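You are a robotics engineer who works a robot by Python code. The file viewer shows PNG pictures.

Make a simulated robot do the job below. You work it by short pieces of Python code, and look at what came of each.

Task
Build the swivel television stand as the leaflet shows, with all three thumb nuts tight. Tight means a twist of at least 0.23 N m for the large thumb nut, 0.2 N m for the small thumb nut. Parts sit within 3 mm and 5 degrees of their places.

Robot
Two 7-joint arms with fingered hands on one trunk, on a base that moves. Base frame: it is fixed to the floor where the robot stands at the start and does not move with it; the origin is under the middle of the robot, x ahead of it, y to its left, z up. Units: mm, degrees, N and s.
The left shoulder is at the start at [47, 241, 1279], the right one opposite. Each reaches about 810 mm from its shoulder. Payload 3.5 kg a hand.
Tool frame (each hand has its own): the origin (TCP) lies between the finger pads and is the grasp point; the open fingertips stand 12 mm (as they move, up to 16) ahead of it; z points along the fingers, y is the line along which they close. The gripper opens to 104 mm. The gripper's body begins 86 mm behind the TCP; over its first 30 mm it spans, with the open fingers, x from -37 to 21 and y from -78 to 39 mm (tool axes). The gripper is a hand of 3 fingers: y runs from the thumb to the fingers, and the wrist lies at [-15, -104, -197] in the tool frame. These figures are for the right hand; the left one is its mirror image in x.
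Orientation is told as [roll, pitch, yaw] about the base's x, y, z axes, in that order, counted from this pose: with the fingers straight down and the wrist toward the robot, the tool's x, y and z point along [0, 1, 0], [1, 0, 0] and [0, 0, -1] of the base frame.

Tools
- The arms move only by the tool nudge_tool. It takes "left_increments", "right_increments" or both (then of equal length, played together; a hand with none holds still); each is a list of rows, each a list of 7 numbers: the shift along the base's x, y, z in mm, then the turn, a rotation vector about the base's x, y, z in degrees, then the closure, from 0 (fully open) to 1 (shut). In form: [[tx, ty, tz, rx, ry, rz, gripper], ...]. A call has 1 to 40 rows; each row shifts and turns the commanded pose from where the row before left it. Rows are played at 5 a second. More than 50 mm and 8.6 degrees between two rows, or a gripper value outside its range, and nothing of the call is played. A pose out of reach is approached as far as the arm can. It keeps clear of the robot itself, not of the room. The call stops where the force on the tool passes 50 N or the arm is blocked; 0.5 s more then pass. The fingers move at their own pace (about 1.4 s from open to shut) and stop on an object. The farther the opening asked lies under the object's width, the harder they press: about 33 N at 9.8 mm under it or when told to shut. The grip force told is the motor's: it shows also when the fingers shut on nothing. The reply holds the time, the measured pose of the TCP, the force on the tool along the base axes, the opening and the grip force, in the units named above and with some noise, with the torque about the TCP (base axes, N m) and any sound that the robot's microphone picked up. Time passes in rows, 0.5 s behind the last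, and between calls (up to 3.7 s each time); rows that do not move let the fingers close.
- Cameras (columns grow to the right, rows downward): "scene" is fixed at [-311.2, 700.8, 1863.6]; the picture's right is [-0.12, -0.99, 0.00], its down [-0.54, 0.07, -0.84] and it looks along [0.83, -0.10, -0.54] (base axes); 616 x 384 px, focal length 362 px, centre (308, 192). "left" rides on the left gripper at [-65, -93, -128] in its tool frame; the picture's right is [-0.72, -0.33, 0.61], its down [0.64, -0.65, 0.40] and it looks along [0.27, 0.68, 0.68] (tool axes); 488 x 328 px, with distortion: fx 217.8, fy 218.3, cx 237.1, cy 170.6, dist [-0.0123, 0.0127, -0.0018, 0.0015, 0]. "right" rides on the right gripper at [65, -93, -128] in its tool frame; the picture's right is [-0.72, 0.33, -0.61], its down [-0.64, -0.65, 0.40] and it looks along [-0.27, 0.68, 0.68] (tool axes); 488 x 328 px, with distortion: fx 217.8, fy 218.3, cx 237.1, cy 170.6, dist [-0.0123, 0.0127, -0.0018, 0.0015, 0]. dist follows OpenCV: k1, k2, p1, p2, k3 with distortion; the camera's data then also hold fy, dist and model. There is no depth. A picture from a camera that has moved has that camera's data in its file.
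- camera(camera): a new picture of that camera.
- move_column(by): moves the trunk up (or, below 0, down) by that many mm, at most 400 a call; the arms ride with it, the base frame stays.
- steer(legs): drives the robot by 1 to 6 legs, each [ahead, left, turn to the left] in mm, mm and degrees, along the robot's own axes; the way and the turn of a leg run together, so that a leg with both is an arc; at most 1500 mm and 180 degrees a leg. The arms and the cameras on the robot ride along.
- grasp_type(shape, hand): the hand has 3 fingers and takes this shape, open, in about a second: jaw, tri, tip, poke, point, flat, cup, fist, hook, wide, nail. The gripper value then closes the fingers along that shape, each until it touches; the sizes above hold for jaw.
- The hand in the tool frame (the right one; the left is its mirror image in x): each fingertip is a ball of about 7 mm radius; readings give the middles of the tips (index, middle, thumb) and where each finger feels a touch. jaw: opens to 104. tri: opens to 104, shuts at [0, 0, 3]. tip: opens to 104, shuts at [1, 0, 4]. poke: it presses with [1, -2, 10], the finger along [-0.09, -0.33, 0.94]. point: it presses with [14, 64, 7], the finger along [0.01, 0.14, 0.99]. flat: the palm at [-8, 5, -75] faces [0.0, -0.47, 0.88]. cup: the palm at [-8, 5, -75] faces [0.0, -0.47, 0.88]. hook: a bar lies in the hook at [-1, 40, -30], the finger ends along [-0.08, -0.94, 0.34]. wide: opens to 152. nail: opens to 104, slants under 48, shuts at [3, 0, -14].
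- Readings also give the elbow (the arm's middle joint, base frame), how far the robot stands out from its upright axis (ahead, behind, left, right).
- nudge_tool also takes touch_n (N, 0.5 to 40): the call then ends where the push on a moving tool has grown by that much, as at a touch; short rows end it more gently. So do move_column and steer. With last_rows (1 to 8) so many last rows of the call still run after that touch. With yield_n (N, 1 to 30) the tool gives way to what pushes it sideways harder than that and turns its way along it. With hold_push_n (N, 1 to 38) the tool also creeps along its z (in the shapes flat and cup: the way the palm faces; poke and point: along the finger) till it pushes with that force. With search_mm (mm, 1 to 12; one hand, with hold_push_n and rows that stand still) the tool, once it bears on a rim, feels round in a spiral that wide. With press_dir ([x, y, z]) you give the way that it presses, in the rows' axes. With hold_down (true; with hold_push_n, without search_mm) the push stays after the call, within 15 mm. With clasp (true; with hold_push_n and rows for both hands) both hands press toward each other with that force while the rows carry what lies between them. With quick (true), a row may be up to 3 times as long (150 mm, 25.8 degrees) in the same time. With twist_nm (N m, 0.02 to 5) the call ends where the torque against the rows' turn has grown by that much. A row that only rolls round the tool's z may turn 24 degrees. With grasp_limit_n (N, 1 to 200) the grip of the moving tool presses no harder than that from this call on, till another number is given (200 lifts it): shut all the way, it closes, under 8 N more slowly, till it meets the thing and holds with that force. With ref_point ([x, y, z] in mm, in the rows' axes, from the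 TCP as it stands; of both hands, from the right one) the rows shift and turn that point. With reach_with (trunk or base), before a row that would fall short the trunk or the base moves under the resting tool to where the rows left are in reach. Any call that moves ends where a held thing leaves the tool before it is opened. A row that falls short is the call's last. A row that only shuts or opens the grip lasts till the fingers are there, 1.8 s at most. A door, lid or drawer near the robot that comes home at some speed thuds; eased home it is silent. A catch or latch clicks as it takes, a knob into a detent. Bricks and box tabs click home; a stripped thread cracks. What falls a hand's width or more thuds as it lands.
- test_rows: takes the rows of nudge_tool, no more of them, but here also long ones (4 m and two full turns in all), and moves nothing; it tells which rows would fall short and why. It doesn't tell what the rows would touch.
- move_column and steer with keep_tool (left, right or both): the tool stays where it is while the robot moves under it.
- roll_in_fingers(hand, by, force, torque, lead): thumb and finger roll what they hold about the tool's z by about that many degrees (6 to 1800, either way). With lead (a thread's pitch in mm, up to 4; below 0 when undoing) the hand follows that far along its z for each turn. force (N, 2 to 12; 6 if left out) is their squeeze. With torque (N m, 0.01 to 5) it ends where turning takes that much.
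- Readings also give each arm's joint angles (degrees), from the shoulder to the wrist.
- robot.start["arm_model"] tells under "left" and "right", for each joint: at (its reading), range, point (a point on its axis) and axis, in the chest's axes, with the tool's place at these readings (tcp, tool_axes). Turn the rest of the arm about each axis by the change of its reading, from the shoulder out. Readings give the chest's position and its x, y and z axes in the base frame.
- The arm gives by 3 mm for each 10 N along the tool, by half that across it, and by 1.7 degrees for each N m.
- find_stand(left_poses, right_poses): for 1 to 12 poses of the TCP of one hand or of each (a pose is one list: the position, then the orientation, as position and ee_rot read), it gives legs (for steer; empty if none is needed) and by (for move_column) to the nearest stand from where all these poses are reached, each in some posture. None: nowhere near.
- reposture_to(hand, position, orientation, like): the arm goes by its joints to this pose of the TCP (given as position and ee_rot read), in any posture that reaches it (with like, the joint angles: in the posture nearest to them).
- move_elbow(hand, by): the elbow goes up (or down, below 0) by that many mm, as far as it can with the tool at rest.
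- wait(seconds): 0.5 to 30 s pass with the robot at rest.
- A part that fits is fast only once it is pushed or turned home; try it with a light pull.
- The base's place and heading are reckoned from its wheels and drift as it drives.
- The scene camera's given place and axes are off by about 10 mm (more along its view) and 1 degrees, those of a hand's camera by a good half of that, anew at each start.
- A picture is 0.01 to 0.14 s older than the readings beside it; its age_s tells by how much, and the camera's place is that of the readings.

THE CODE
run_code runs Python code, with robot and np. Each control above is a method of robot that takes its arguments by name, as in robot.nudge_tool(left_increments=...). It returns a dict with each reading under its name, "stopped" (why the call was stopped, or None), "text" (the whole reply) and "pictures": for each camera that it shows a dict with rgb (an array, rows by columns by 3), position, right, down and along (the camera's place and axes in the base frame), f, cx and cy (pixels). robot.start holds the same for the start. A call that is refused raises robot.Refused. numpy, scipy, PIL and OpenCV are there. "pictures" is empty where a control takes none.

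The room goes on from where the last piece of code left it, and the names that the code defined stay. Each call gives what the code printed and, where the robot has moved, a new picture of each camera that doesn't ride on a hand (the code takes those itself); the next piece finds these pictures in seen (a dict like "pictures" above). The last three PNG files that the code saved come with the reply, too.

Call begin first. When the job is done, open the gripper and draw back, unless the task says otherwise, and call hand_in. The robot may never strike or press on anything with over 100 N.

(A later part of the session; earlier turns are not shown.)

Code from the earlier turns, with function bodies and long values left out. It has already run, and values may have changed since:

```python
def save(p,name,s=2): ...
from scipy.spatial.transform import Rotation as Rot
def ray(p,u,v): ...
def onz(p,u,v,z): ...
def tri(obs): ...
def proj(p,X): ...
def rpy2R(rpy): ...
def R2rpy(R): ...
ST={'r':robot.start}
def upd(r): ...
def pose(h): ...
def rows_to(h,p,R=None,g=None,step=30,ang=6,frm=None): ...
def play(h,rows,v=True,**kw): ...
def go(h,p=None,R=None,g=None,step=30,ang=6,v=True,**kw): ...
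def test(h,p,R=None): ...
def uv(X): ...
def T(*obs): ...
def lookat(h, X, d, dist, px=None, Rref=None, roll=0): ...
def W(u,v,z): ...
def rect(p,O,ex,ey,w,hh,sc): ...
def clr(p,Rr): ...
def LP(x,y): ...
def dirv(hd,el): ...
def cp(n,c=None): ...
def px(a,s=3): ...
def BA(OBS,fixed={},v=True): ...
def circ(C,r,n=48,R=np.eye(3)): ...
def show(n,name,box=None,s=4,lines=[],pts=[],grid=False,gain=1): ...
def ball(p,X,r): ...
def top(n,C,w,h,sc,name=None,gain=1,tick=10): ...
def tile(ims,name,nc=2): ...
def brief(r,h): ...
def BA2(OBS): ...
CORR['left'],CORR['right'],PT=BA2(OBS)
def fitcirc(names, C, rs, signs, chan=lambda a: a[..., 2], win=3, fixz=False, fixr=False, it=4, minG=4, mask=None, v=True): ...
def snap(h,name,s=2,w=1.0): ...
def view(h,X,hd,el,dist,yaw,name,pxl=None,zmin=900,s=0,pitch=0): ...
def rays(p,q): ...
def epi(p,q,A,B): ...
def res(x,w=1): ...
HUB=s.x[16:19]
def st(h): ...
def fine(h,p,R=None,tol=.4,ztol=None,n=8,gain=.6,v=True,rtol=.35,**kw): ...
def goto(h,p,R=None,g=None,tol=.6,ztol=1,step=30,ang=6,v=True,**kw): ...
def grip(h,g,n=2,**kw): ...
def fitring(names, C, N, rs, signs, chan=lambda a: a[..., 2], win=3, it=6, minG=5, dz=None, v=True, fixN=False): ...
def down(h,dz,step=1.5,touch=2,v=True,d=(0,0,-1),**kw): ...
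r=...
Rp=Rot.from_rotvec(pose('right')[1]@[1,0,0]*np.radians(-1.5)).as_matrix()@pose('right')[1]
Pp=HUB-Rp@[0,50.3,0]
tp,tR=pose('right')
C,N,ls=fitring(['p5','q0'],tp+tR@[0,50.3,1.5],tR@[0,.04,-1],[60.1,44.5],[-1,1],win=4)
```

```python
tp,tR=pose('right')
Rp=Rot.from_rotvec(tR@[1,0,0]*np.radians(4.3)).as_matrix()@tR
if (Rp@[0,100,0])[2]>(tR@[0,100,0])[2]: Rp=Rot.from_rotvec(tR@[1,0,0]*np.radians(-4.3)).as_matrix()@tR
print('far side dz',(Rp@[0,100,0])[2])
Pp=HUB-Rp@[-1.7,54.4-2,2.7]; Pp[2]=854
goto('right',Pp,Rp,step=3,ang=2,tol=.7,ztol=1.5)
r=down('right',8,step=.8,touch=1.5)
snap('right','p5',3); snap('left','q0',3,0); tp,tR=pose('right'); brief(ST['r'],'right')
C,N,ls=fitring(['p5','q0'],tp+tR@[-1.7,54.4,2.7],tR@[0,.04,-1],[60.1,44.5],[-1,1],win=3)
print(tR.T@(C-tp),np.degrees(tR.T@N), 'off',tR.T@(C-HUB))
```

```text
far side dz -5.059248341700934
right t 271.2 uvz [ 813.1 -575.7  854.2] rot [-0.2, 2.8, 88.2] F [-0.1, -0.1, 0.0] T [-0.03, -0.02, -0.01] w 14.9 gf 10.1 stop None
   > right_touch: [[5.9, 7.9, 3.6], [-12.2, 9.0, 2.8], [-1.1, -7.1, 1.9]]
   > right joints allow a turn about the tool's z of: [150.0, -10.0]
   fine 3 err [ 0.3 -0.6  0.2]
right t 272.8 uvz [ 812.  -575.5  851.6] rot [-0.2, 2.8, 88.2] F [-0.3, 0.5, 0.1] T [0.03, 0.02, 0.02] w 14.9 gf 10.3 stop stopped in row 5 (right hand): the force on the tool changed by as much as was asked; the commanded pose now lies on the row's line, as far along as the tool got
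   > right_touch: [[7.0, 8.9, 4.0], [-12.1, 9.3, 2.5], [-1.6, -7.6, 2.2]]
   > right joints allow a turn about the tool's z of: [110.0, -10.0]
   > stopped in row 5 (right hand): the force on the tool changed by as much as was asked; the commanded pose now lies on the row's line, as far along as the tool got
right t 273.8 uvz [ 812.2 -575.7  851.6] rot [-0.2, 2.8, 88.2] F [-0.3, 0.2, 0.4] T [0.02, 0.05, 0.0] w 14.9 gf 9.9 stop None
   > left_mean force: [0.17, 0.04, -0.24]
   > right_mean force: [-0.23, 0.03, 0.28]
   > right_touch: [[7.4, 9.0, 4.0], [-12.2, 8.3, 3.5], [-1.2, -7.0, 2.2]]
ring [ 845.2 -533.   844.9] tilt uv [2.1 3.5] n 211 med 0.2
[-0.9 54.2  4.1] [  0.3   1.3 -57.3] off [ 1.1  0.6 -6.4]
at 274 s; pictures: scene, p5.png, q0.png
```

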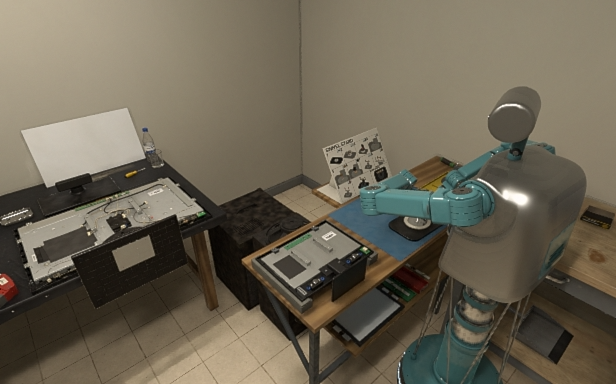

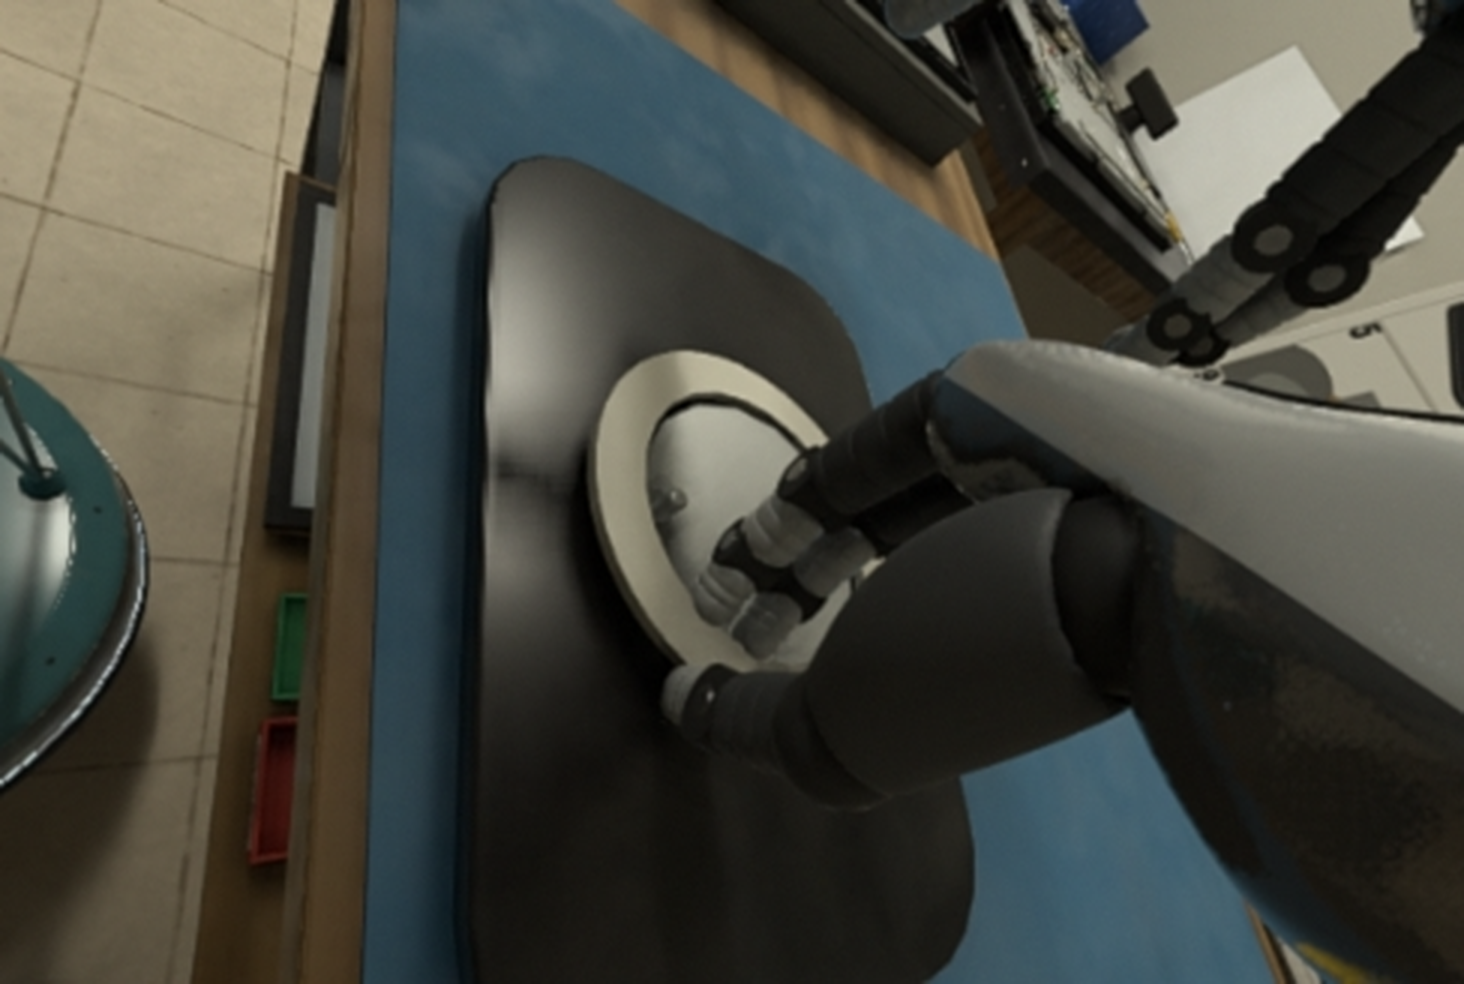

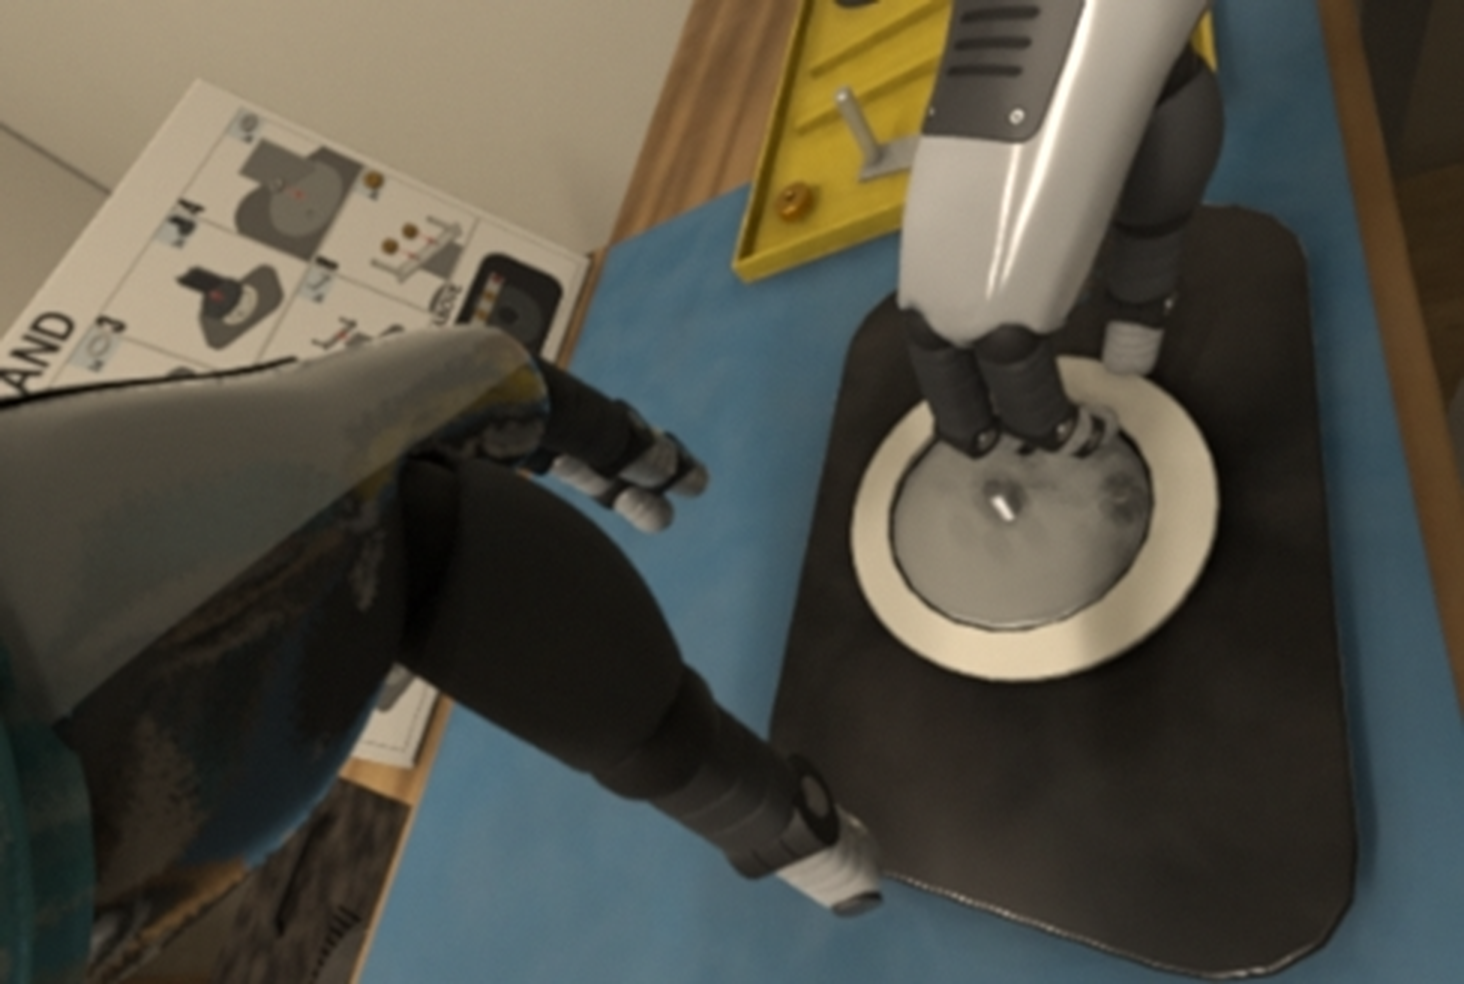

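```python
r=down('right',5,step=.7,touch=3)
snap('right','p5',0); snap('left','q0',0,0); tp,tR=pose('right'); brief(ST['r'],'right')
C,N,ls=fitring(['p5','q0'],tp+tR@[-1,54.2,3],tR@[0,.02,-1],[60.1,44.5],[-1,1],win=3)
print('off',tR.T@(C-HUB))
show('q0','a',(270,100,420,240),8);
```

```text
right t 275.2 uvz [ 811.9 -575.9  851.5] rot [-0.2, 2.8, 88.2] F [-0.8, -0.3, 0.9] T [-0.01, -0.05, -0.01] w 14.4 gf 9.9 stop stopped in row 4 (right hand): the force on the tool changed by as much as was asked; the commanded pose now lies on the row's line, as far along as the tool got
   > right_touch: [[6.7, 9.7, 4.9], [-11.8, 8.8, 2.9], [-1.1, -7.0, 2.2]]
   > right joints allow a turn about the tool's z of: [110.0, -10.0]
   > stopped in row 4 (right hand): the force on the tool changed by as much as was asked; the commanded pose now lies on the row's line, as far along as the tool got
right t 276.2 uvz [ 811.9 -575.9  851.5] rot [-0.2, 2.8, 88.2] F [-0.3, -0.1, 0.9] T [-0.01, 0.02, 0.01] w 14.4 gf 9.8 stop None
   > left_mean force: [-0.03, 0.07, -0.32]
   > right_mean force: [0.39, 0.01, 0.89]
   > right_touch: [[7.3, 9.6, 4.1], [-11.7, 9.5, 2.7], [-0.9, -6.6, 1.6]]
ring [ 844.9 -533.1  844.8] tilt uv [2.  3.5] n 211 med 0.2
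off [ 1.3  0.4 -6.3]
at 276 s; pictures: scene, a.png
```

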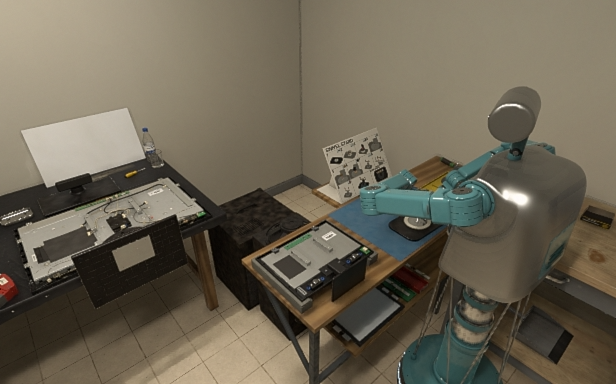

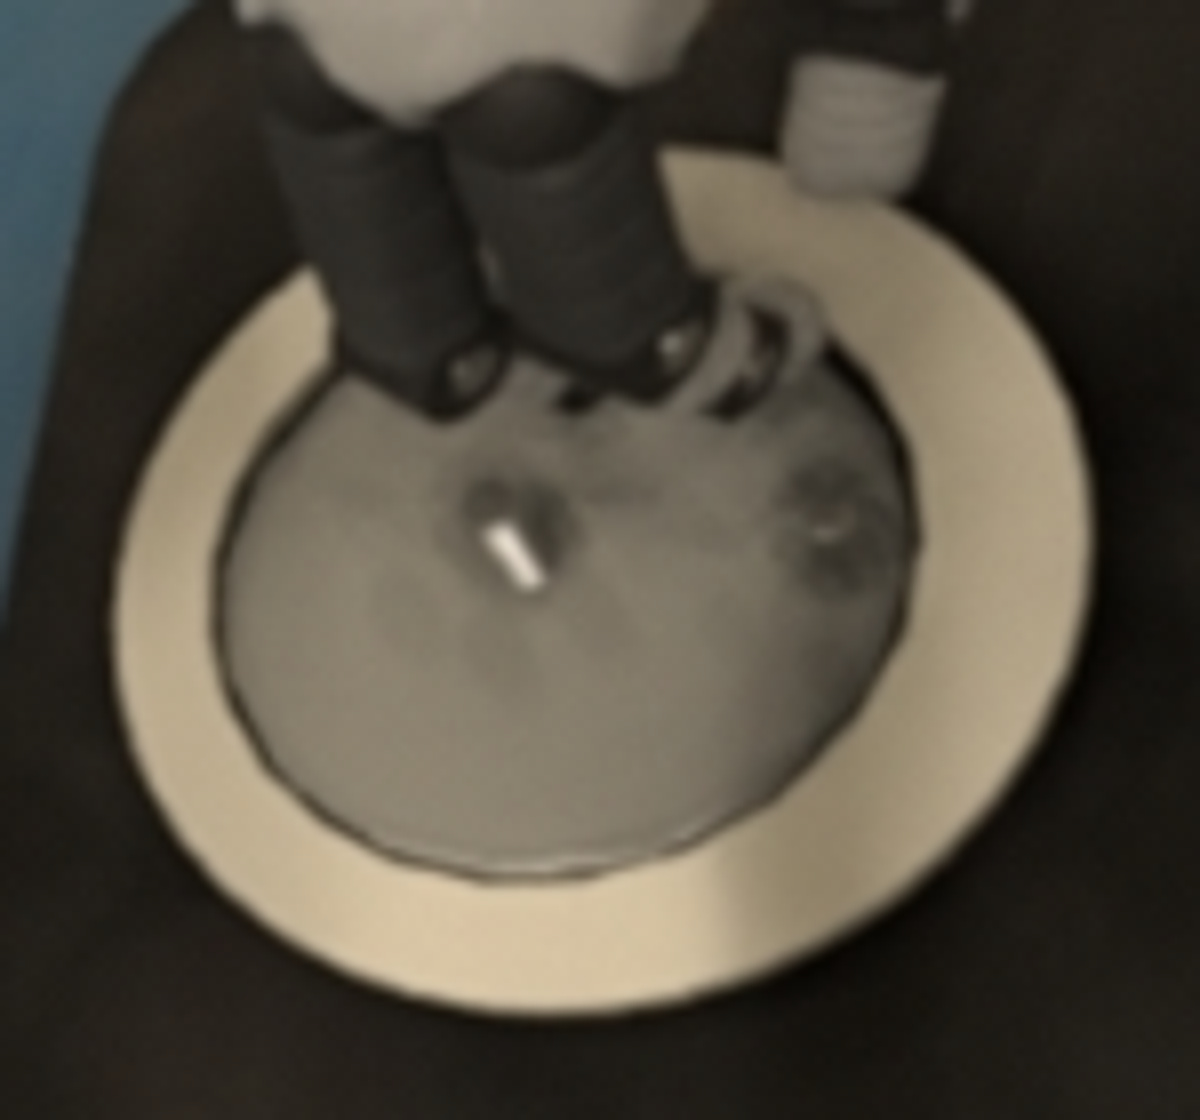

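```python
play('right',[[0,0,.5,0,0,0,1]],v=False)
r=play('right',[[0,0,0,0,0,0,g] for g in (.88,.86,.84,.82,.8,.78,.76,.76)])
go('right',pose('right')[0]+[0,0,12],step=3,v=False)
go('right',pose('right')[0]+[0,0,50],step=15,v=False)
snap('right','p5',3); snap('left','q0',0,0)
C,N,ls=fitring(['p5','q0'],HUB+[0,0,1],[0,0,1],[60.1,44.5],[-1,1],win=3)
show('q0','a',(270,100,420,240),8);
```

```text
right t 278.6 uvz [ 811.6 -574.5  852.1] rot [-0.2, 2.8, 88.2] F [-1.4, 0.3, -0.6] T [0.02, -0.02, 0.02] w 26.6 gf 0.1 stop None
   > left_mean force: [-0.01, -0.2, -0.23]
   > right_mean force: [0.1, 0.12, 0.0]
   > right joints allow a turn about the tool's z of: [110.0, -10.0]
ring [ 845.2 -533.8  841.1] tilt uv [-1.1 -0.2] n 263 med 0.2
at 282 s; pictures: scene, p5.png, a.png
```

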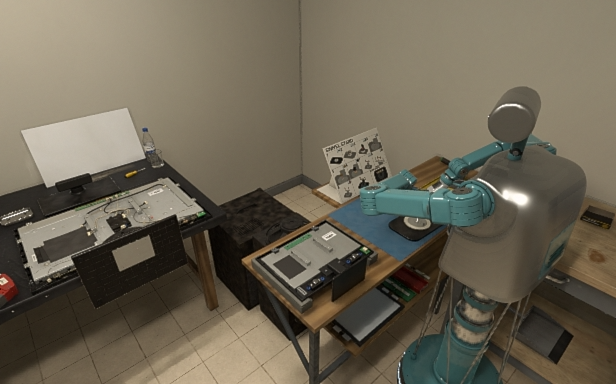

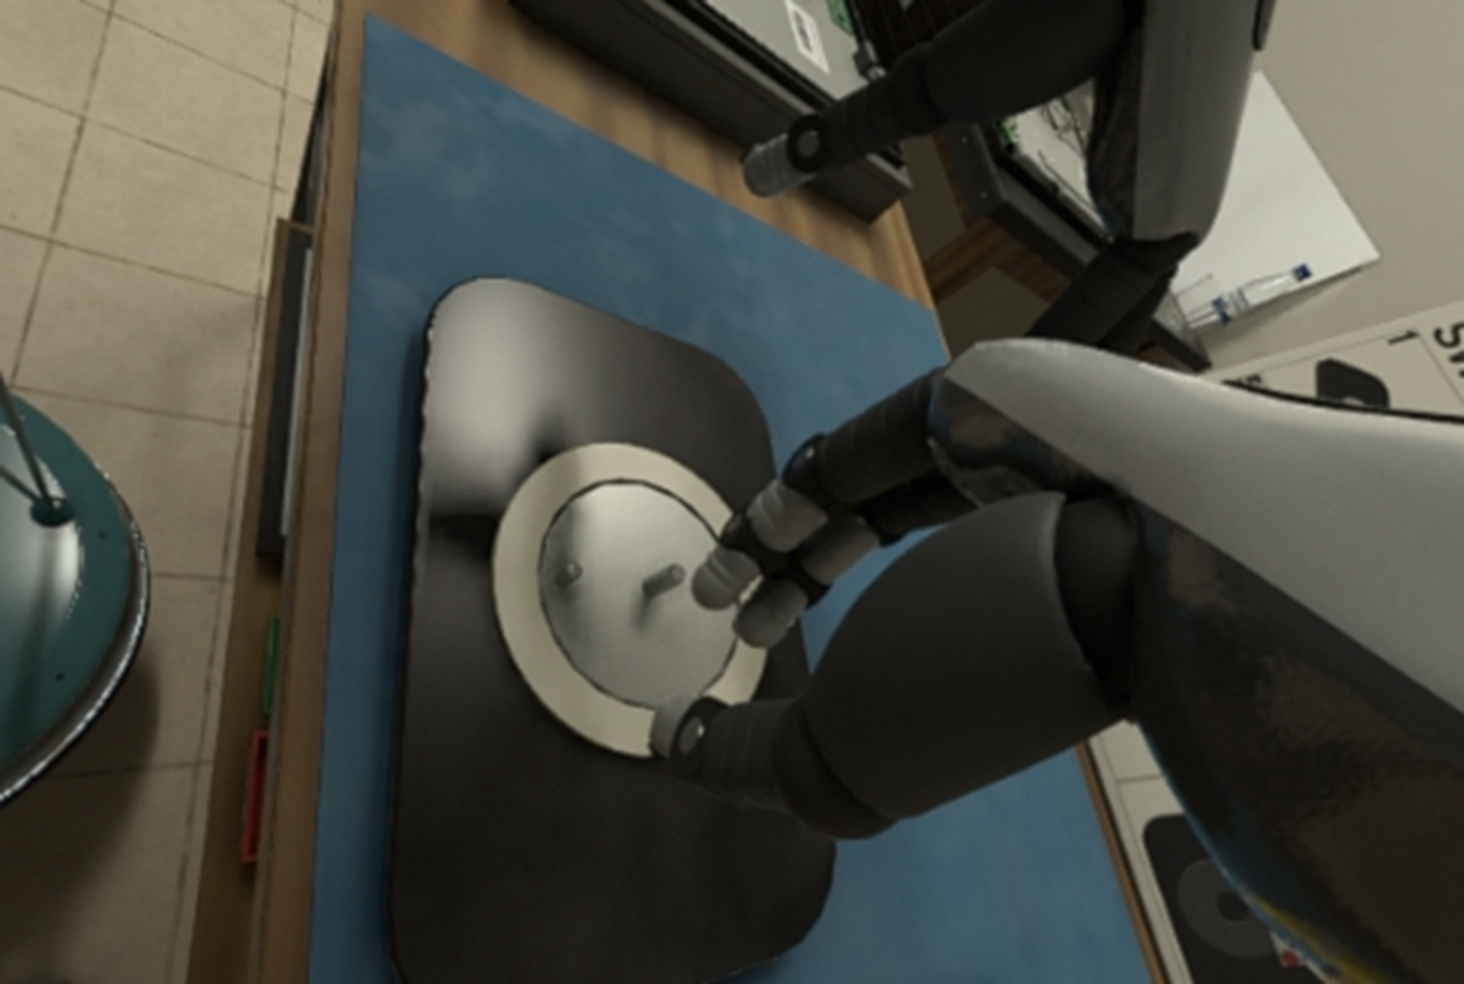

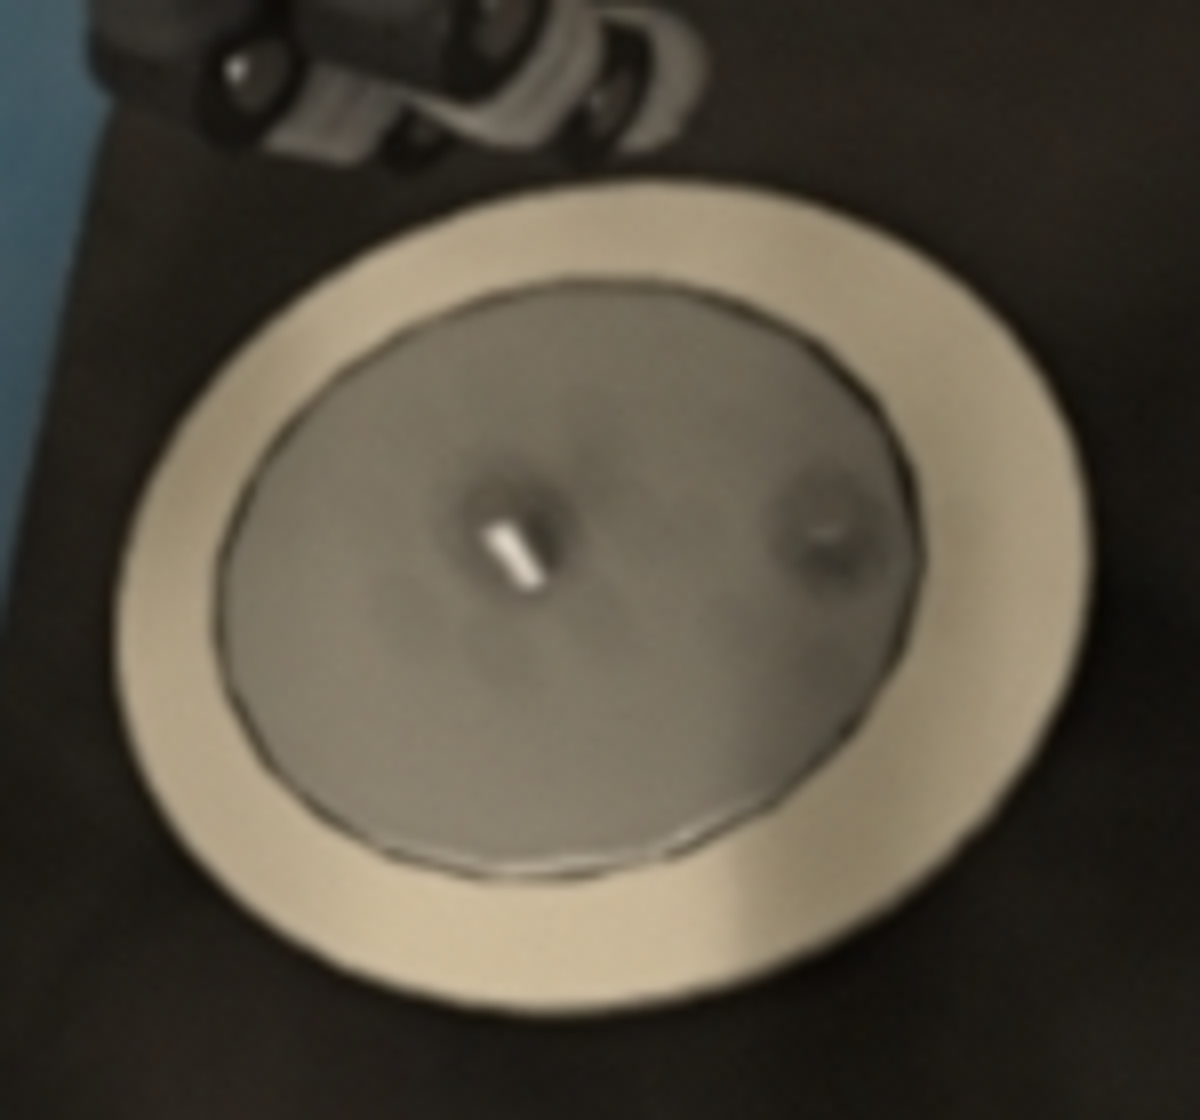

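```python
go('right',pose('right')[0]+[0,0,40],v=False)
go('left',W(850,-380,980),rpy2R([-6,-15,-25]),v=False)
view('right',HUB,20,85,220,35,'k0',zmin=890)
view('right',HUB,60,35,250,50,'k1',zmin=885,pxl=(170,150))
go('right',W(800,-720,1000),rpy2R([0,0,45]),v=False)
view('left',HUB,-45,25,230,-35,'k2',zmin=865)
for ns in (['k0'],['k1'],['k2'],['k0','k1','k2','p5','q0']):
    C,N,ls=fitring(ns,HUB+[0,0,1],[0,0,1],[60.1,44.5],[-1,1],win=2.5)
tile([top('k0',HUB+[0,0,1],140,140,5),top('k1',HUB+[0,0,1],140,140,5),show('k2',None,(270,120,420,240),5),show('k1',None,(90,80,240,220),5)],'a')
```

```text
ring [ 844.9 -533.5  842.7] tilt uv [-0.6  1.7] n 146 med 0.1
ring [ 843.9 -534.8  842.7] tilt uv [-0.4 -0.3] n 146 med 0.11
ring [ 844.1 -532.9  841.4] tilt uv [-0.7  0.3] n 146 med 0.1
ring [ 845.  -533.7  841.3] tilt uv [-0.9  0.2] n 695 med 0.3
at 294 s; pictures: scene, a.png
```

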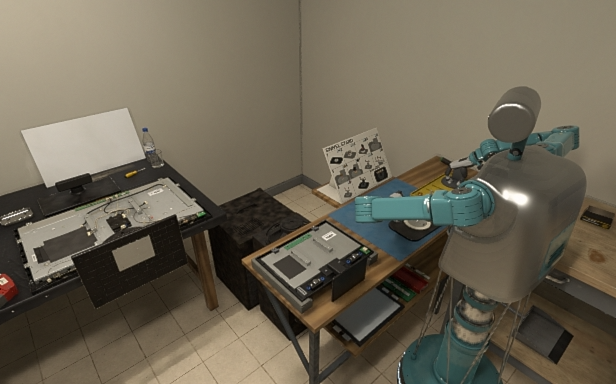

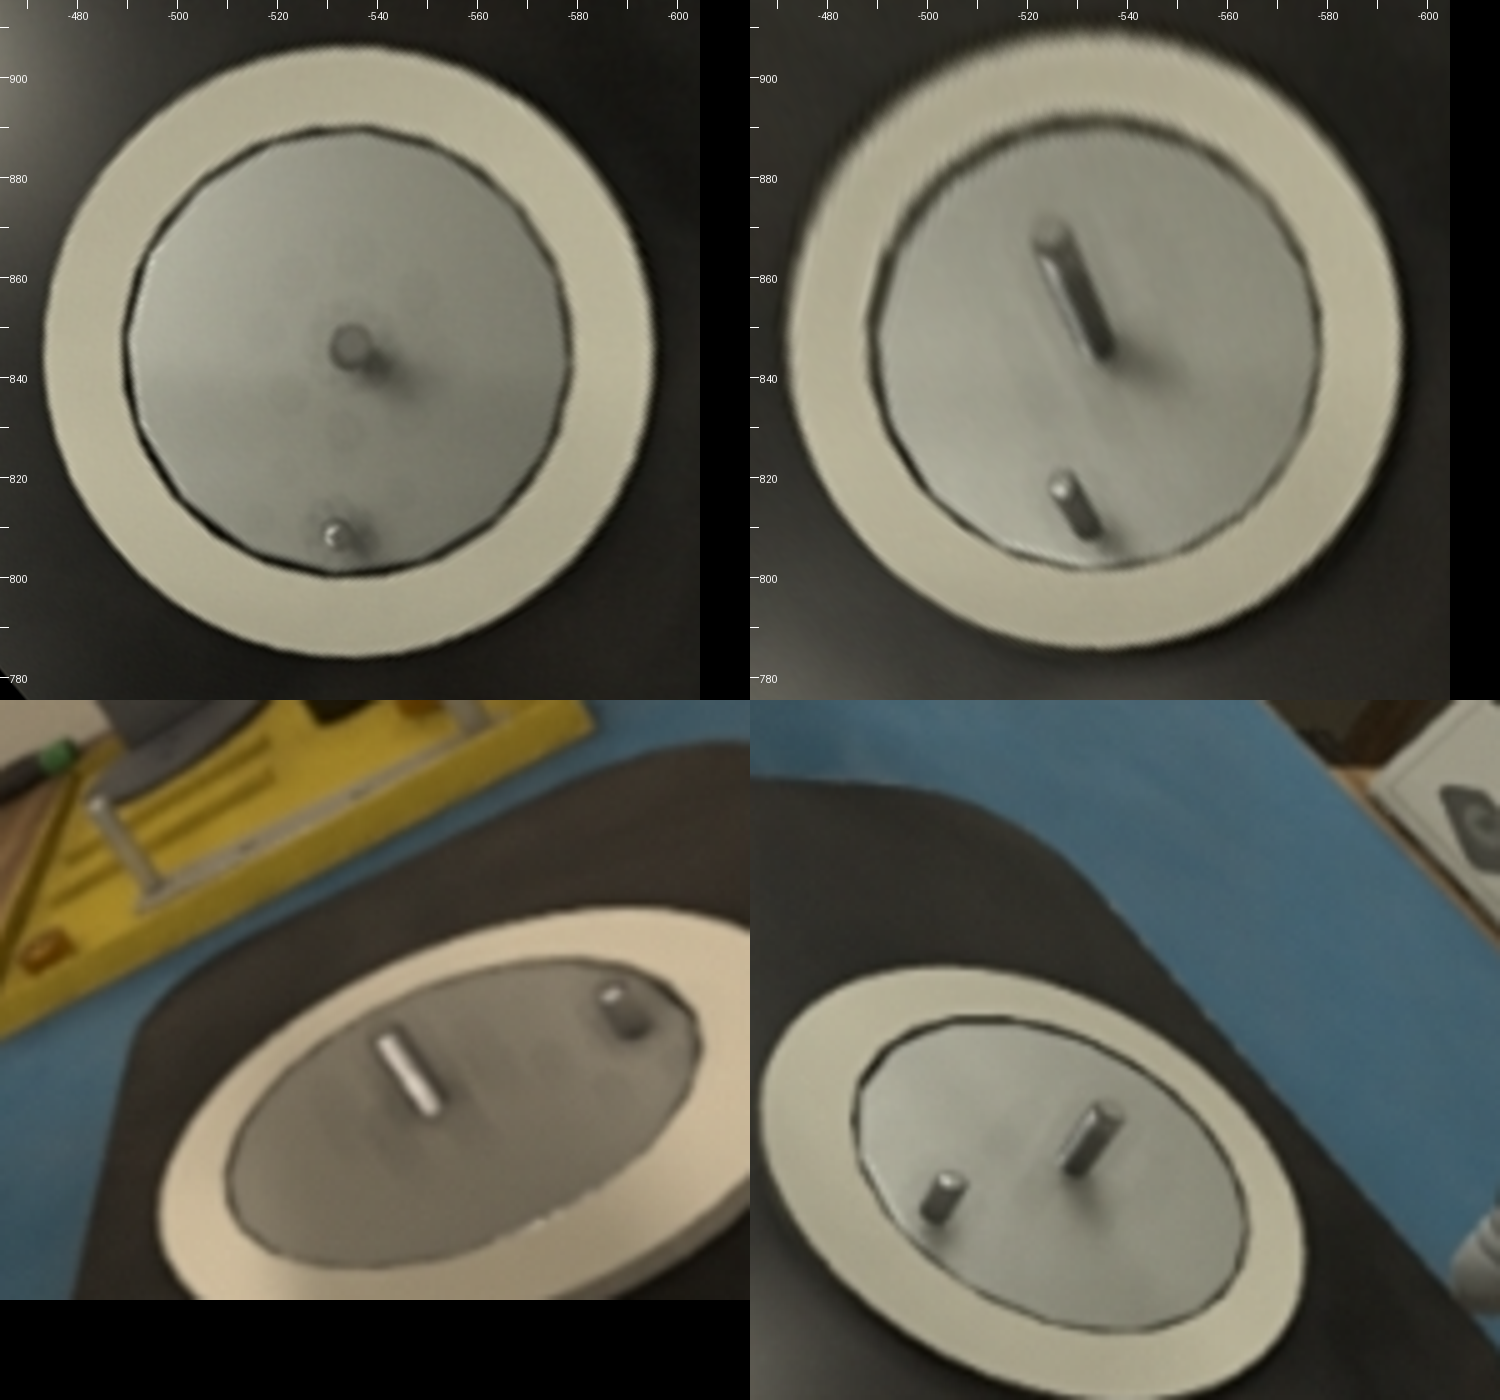

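```python
go('left',W(850,-380,980),rpy2R([-6,-15,-25]),v=False)
NK=W(932,-1030,860)
test('right',W(932,-1057,890),rpy2R([0,0,-55]))
view('right',NK,-40,45,290,-40,'n0',zmin=945,s=3)
view('right',NK,20,50,290,15,'n1',zmin=945,s=3)
view('right',NK,-10,80,290,-5,'n2',zmin=950,s=3)
```

```text
right hand would fall short: row 13 (row 13: the arm is stretched; short by 5.0 mm and 1.0 degrees; the last pose is in reach with the trunk moved by -150.0 mm; with reach_with the robot looks for a place from which the rows are in reach)
right fingertips at the last pose, as now bent (base frame): [[1385.0, -343.0, 886.0], [1371.0, -353.0, 886.0], [1357.0, -315.0, 888.0]]
at 306 s; pictures: scene, n0.png, n1.png, n2.png
```

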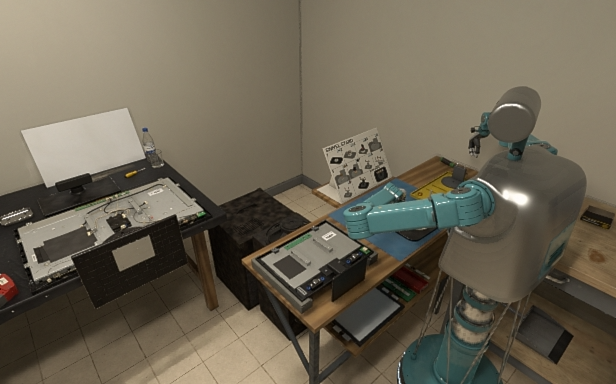

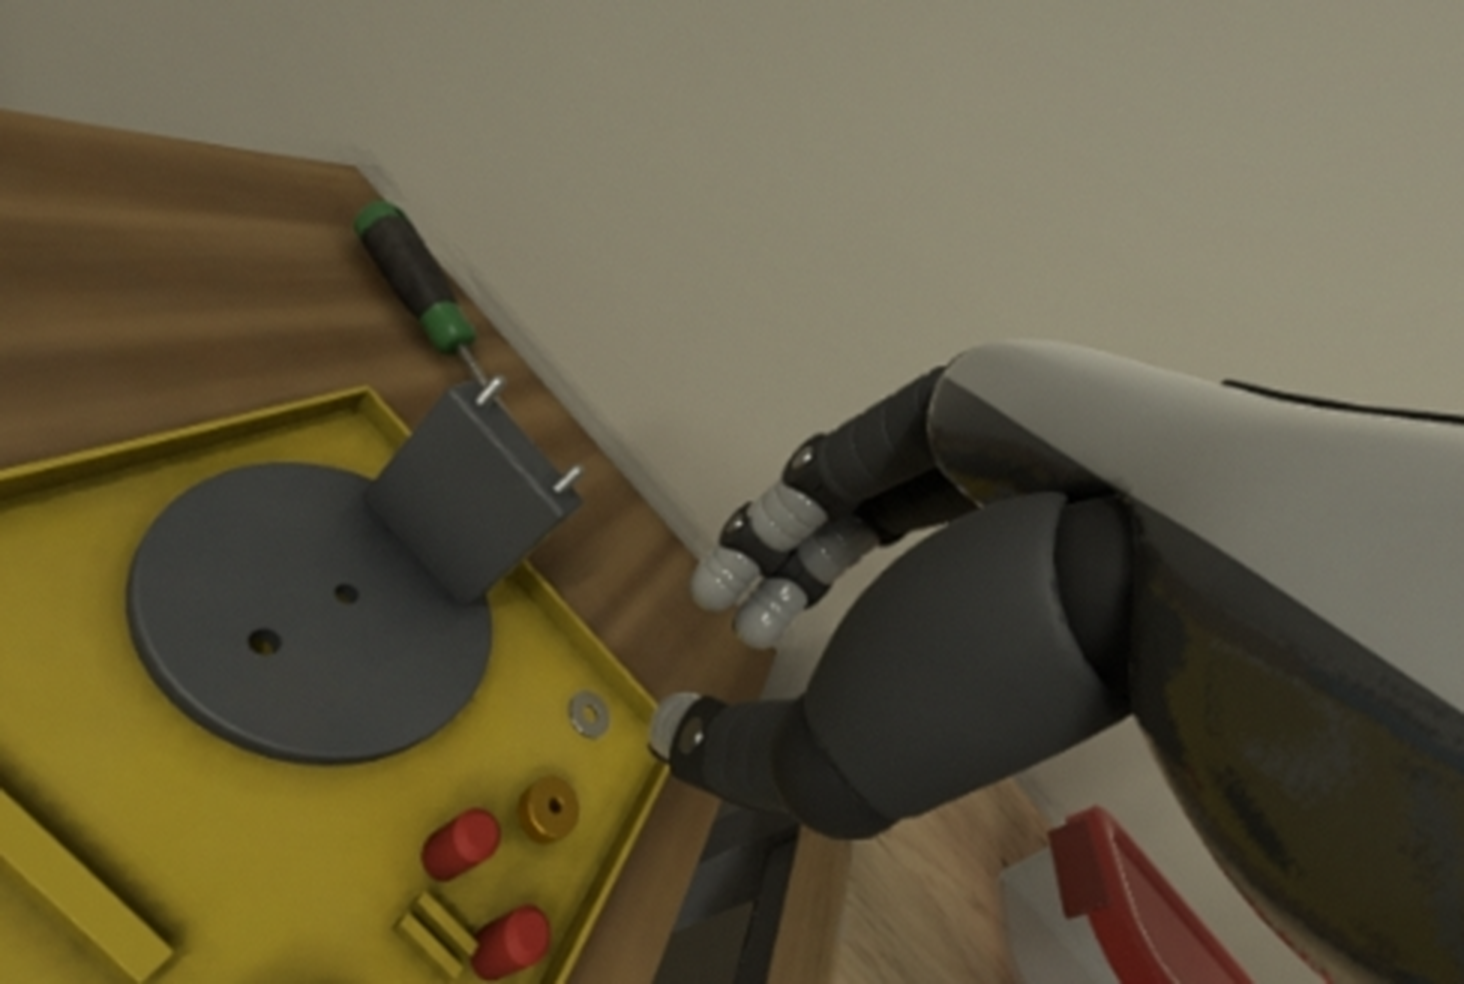

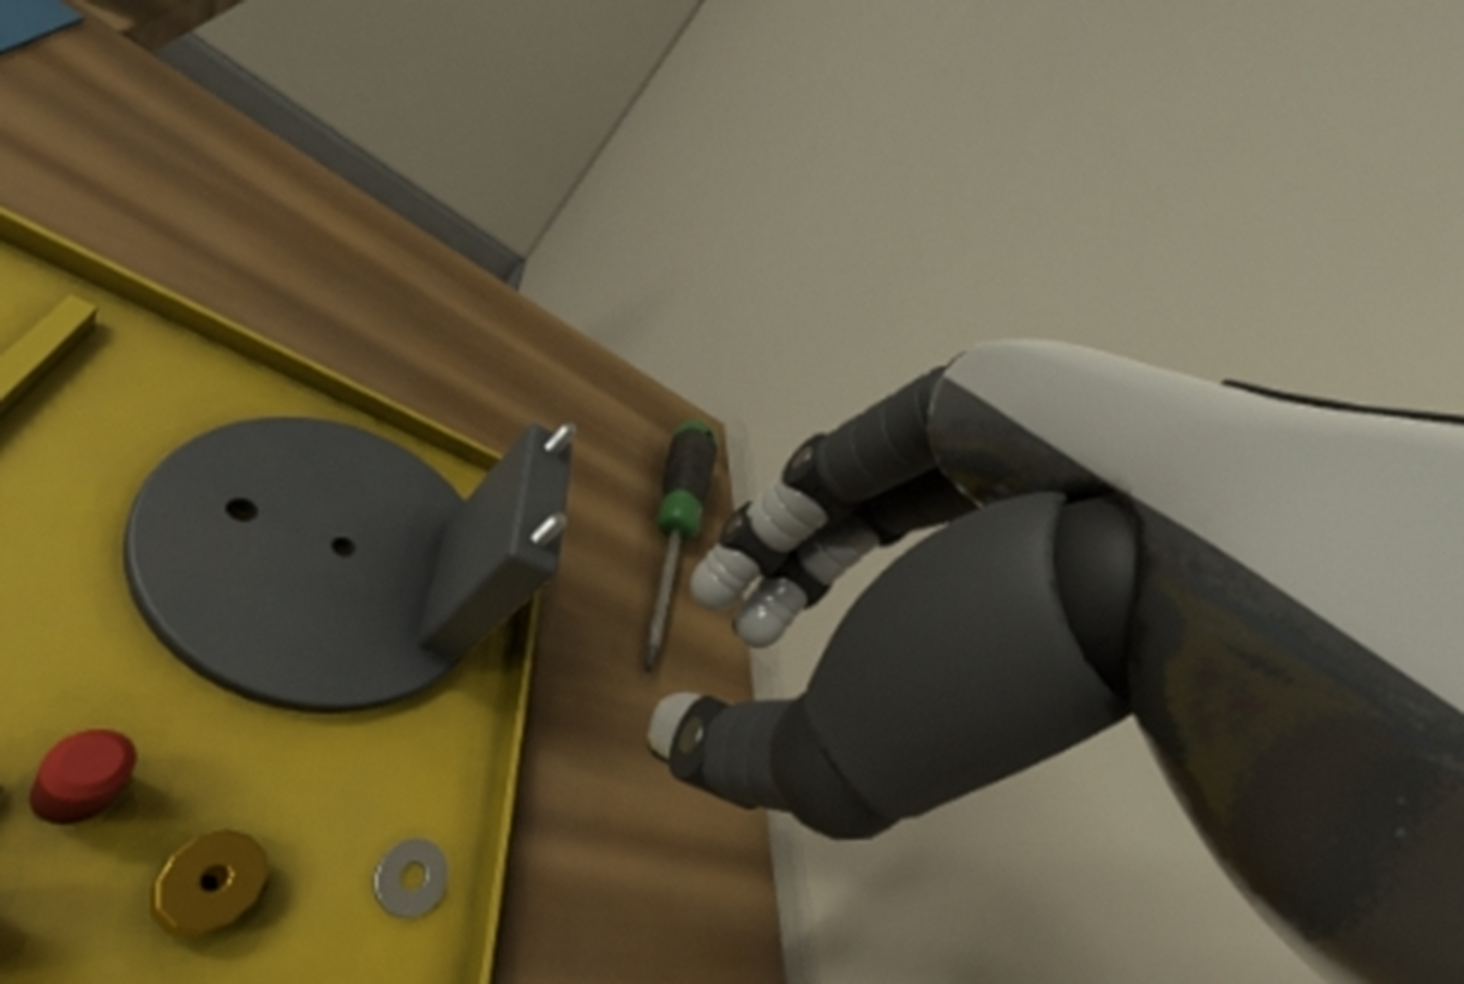

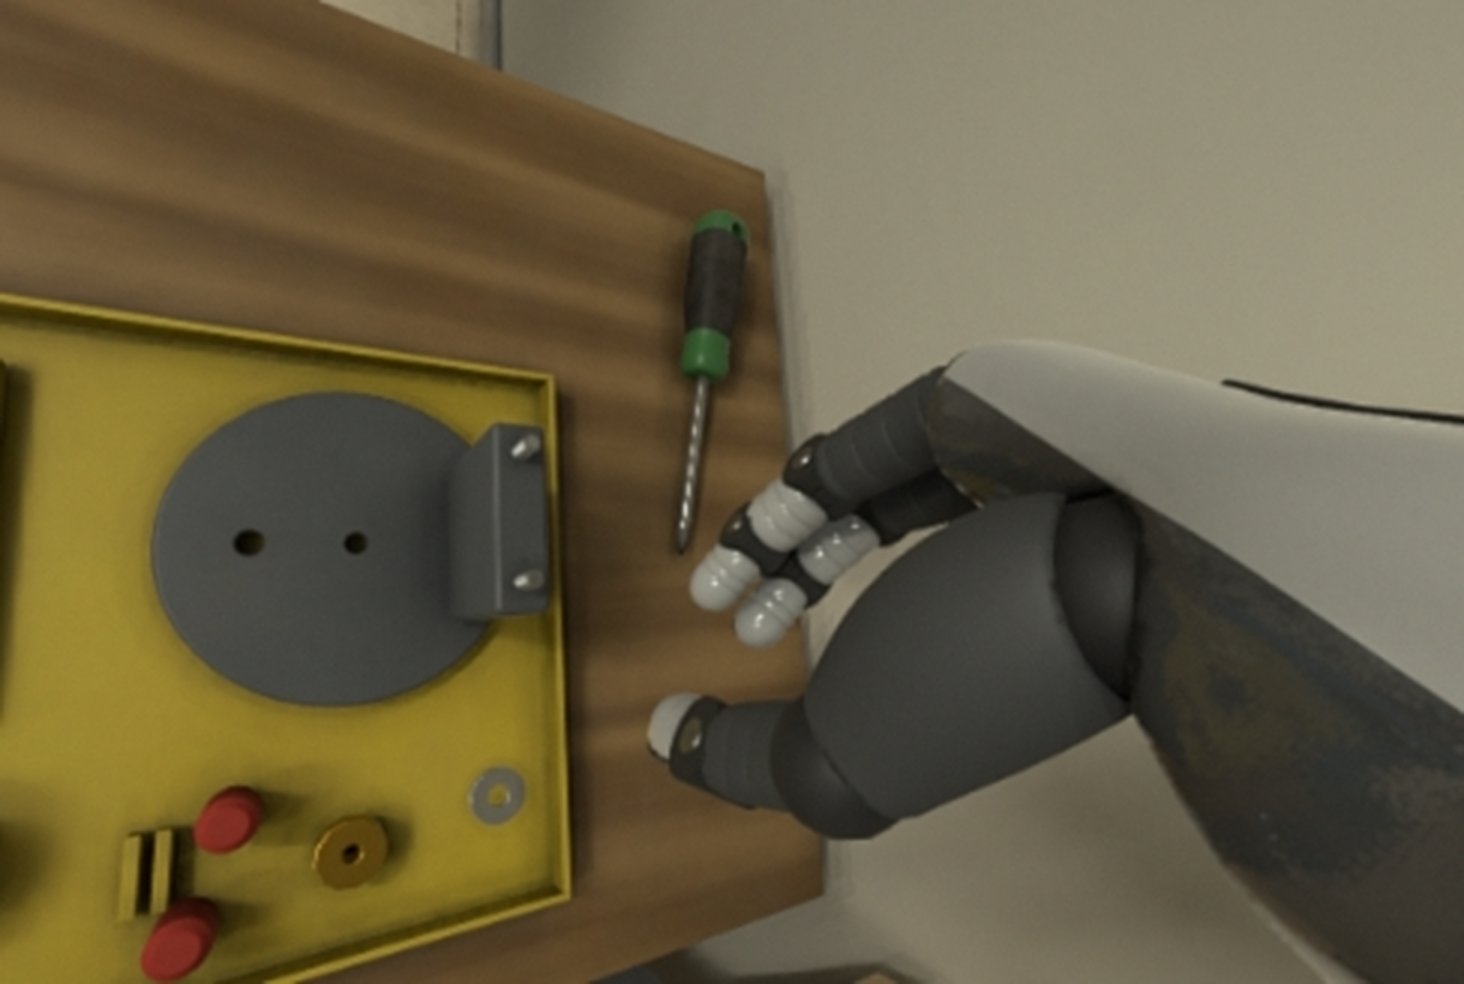

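```python
def T3(**o):
    X,e=tri([(cp(n),*px(a)) for n,a in o.items()]); return X,e
F=dict(nkp=dict(n0=(263,641),n1=(241,509),n2=(249,542)),nkc=dict(n0=(346,593),n1=(343,546),n2=(356,542)),
 ns1=dict(n0=(499,381),n1=(571,429),n2=(533,441)),ns2=dict(n0=(578,469),n1=(559,520),n2=(536,577)),
 c1=dict(n0=(453,388),n1=(532,425),n2=(496,425)),c2=dict(n0=(562,517),n1=(512,557),n2=(498,613)),c3=dict(n0=(581,500),n1=(557,567),n2=(549,612)),
 cb=dict(n0=(464,604),n1=(421,644),n2=(451,617)),
 wash=dict(n0=(589,714),n1=(412,877),n2=(498,796)),nutB=dict(n0=(556,804),n1=(217,878),n2=(354,852)),
 s1=dict(n0=(477,831),n1=(93,760),n2=(226,822)),s2=dict(n0=(526,932),n2=(174,950)),wallc=dict(n0=(356,166),n1=(724,423),n2=(764,173)),tnr=dict(n0=(678,742),n2=(569,897)),tfr=dict(n0=(370,387),n2=(553,375)))
for k,o in F.items():
    X,e=T3(**o); PT[k]=X; print(k,uv(X),e)
tile([top(n,W(932,-1010,832),150,150,5,gain=1.5) for n in ['n0','n1','n2']]+[top('n2',W(820,-1020,825),150,150,5,gain=1.3)],'a')
```

```text
nkp [ 932.1 -975.7  833.7] [0.1 0.6 0.5]
nkc [  931.7 -1011.8   833.7] [0.1 0.5 0.6]
ns1 [  954.3 -1059.    922.6] [0.6 0.8 0.9]
ns2 [  908.3 -1058.4   922.7] [0.3 0.6 0.8]
c1 [  962.8 -1049.8   909.6] [0.7 0.8 0.7]
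c2 [  898.  -1049.9   907.7] [0.1 1.  0.9]
c3 [  898.3 -1065.9   909.9] [1.  1.1 1. ]
cb [  899.2 -1048.8   836.1] [0.5 1.4 1.4]
wash [  820.2 -1068.1   826. ] [0.4 0.6 0.6]
nutB [  813.  -1011.4   837.2] [0.1 0.5 0.5]
s1 [ 834.8 -973.2  848.5] [0.1 1.  1.1]
s2 [ 800.4 -960.4  849.7] [0.6 0.6]
wallc [ 1183.  -1253.5   825. ] [0.1 0.1 0.1]
tnr [  771.8 -1097.    829.1] [0.6 0.6]
tfr [ 1012.  -1095.5   840. ] [0.9 0.9]
at 306 s; pictures: a.png
```

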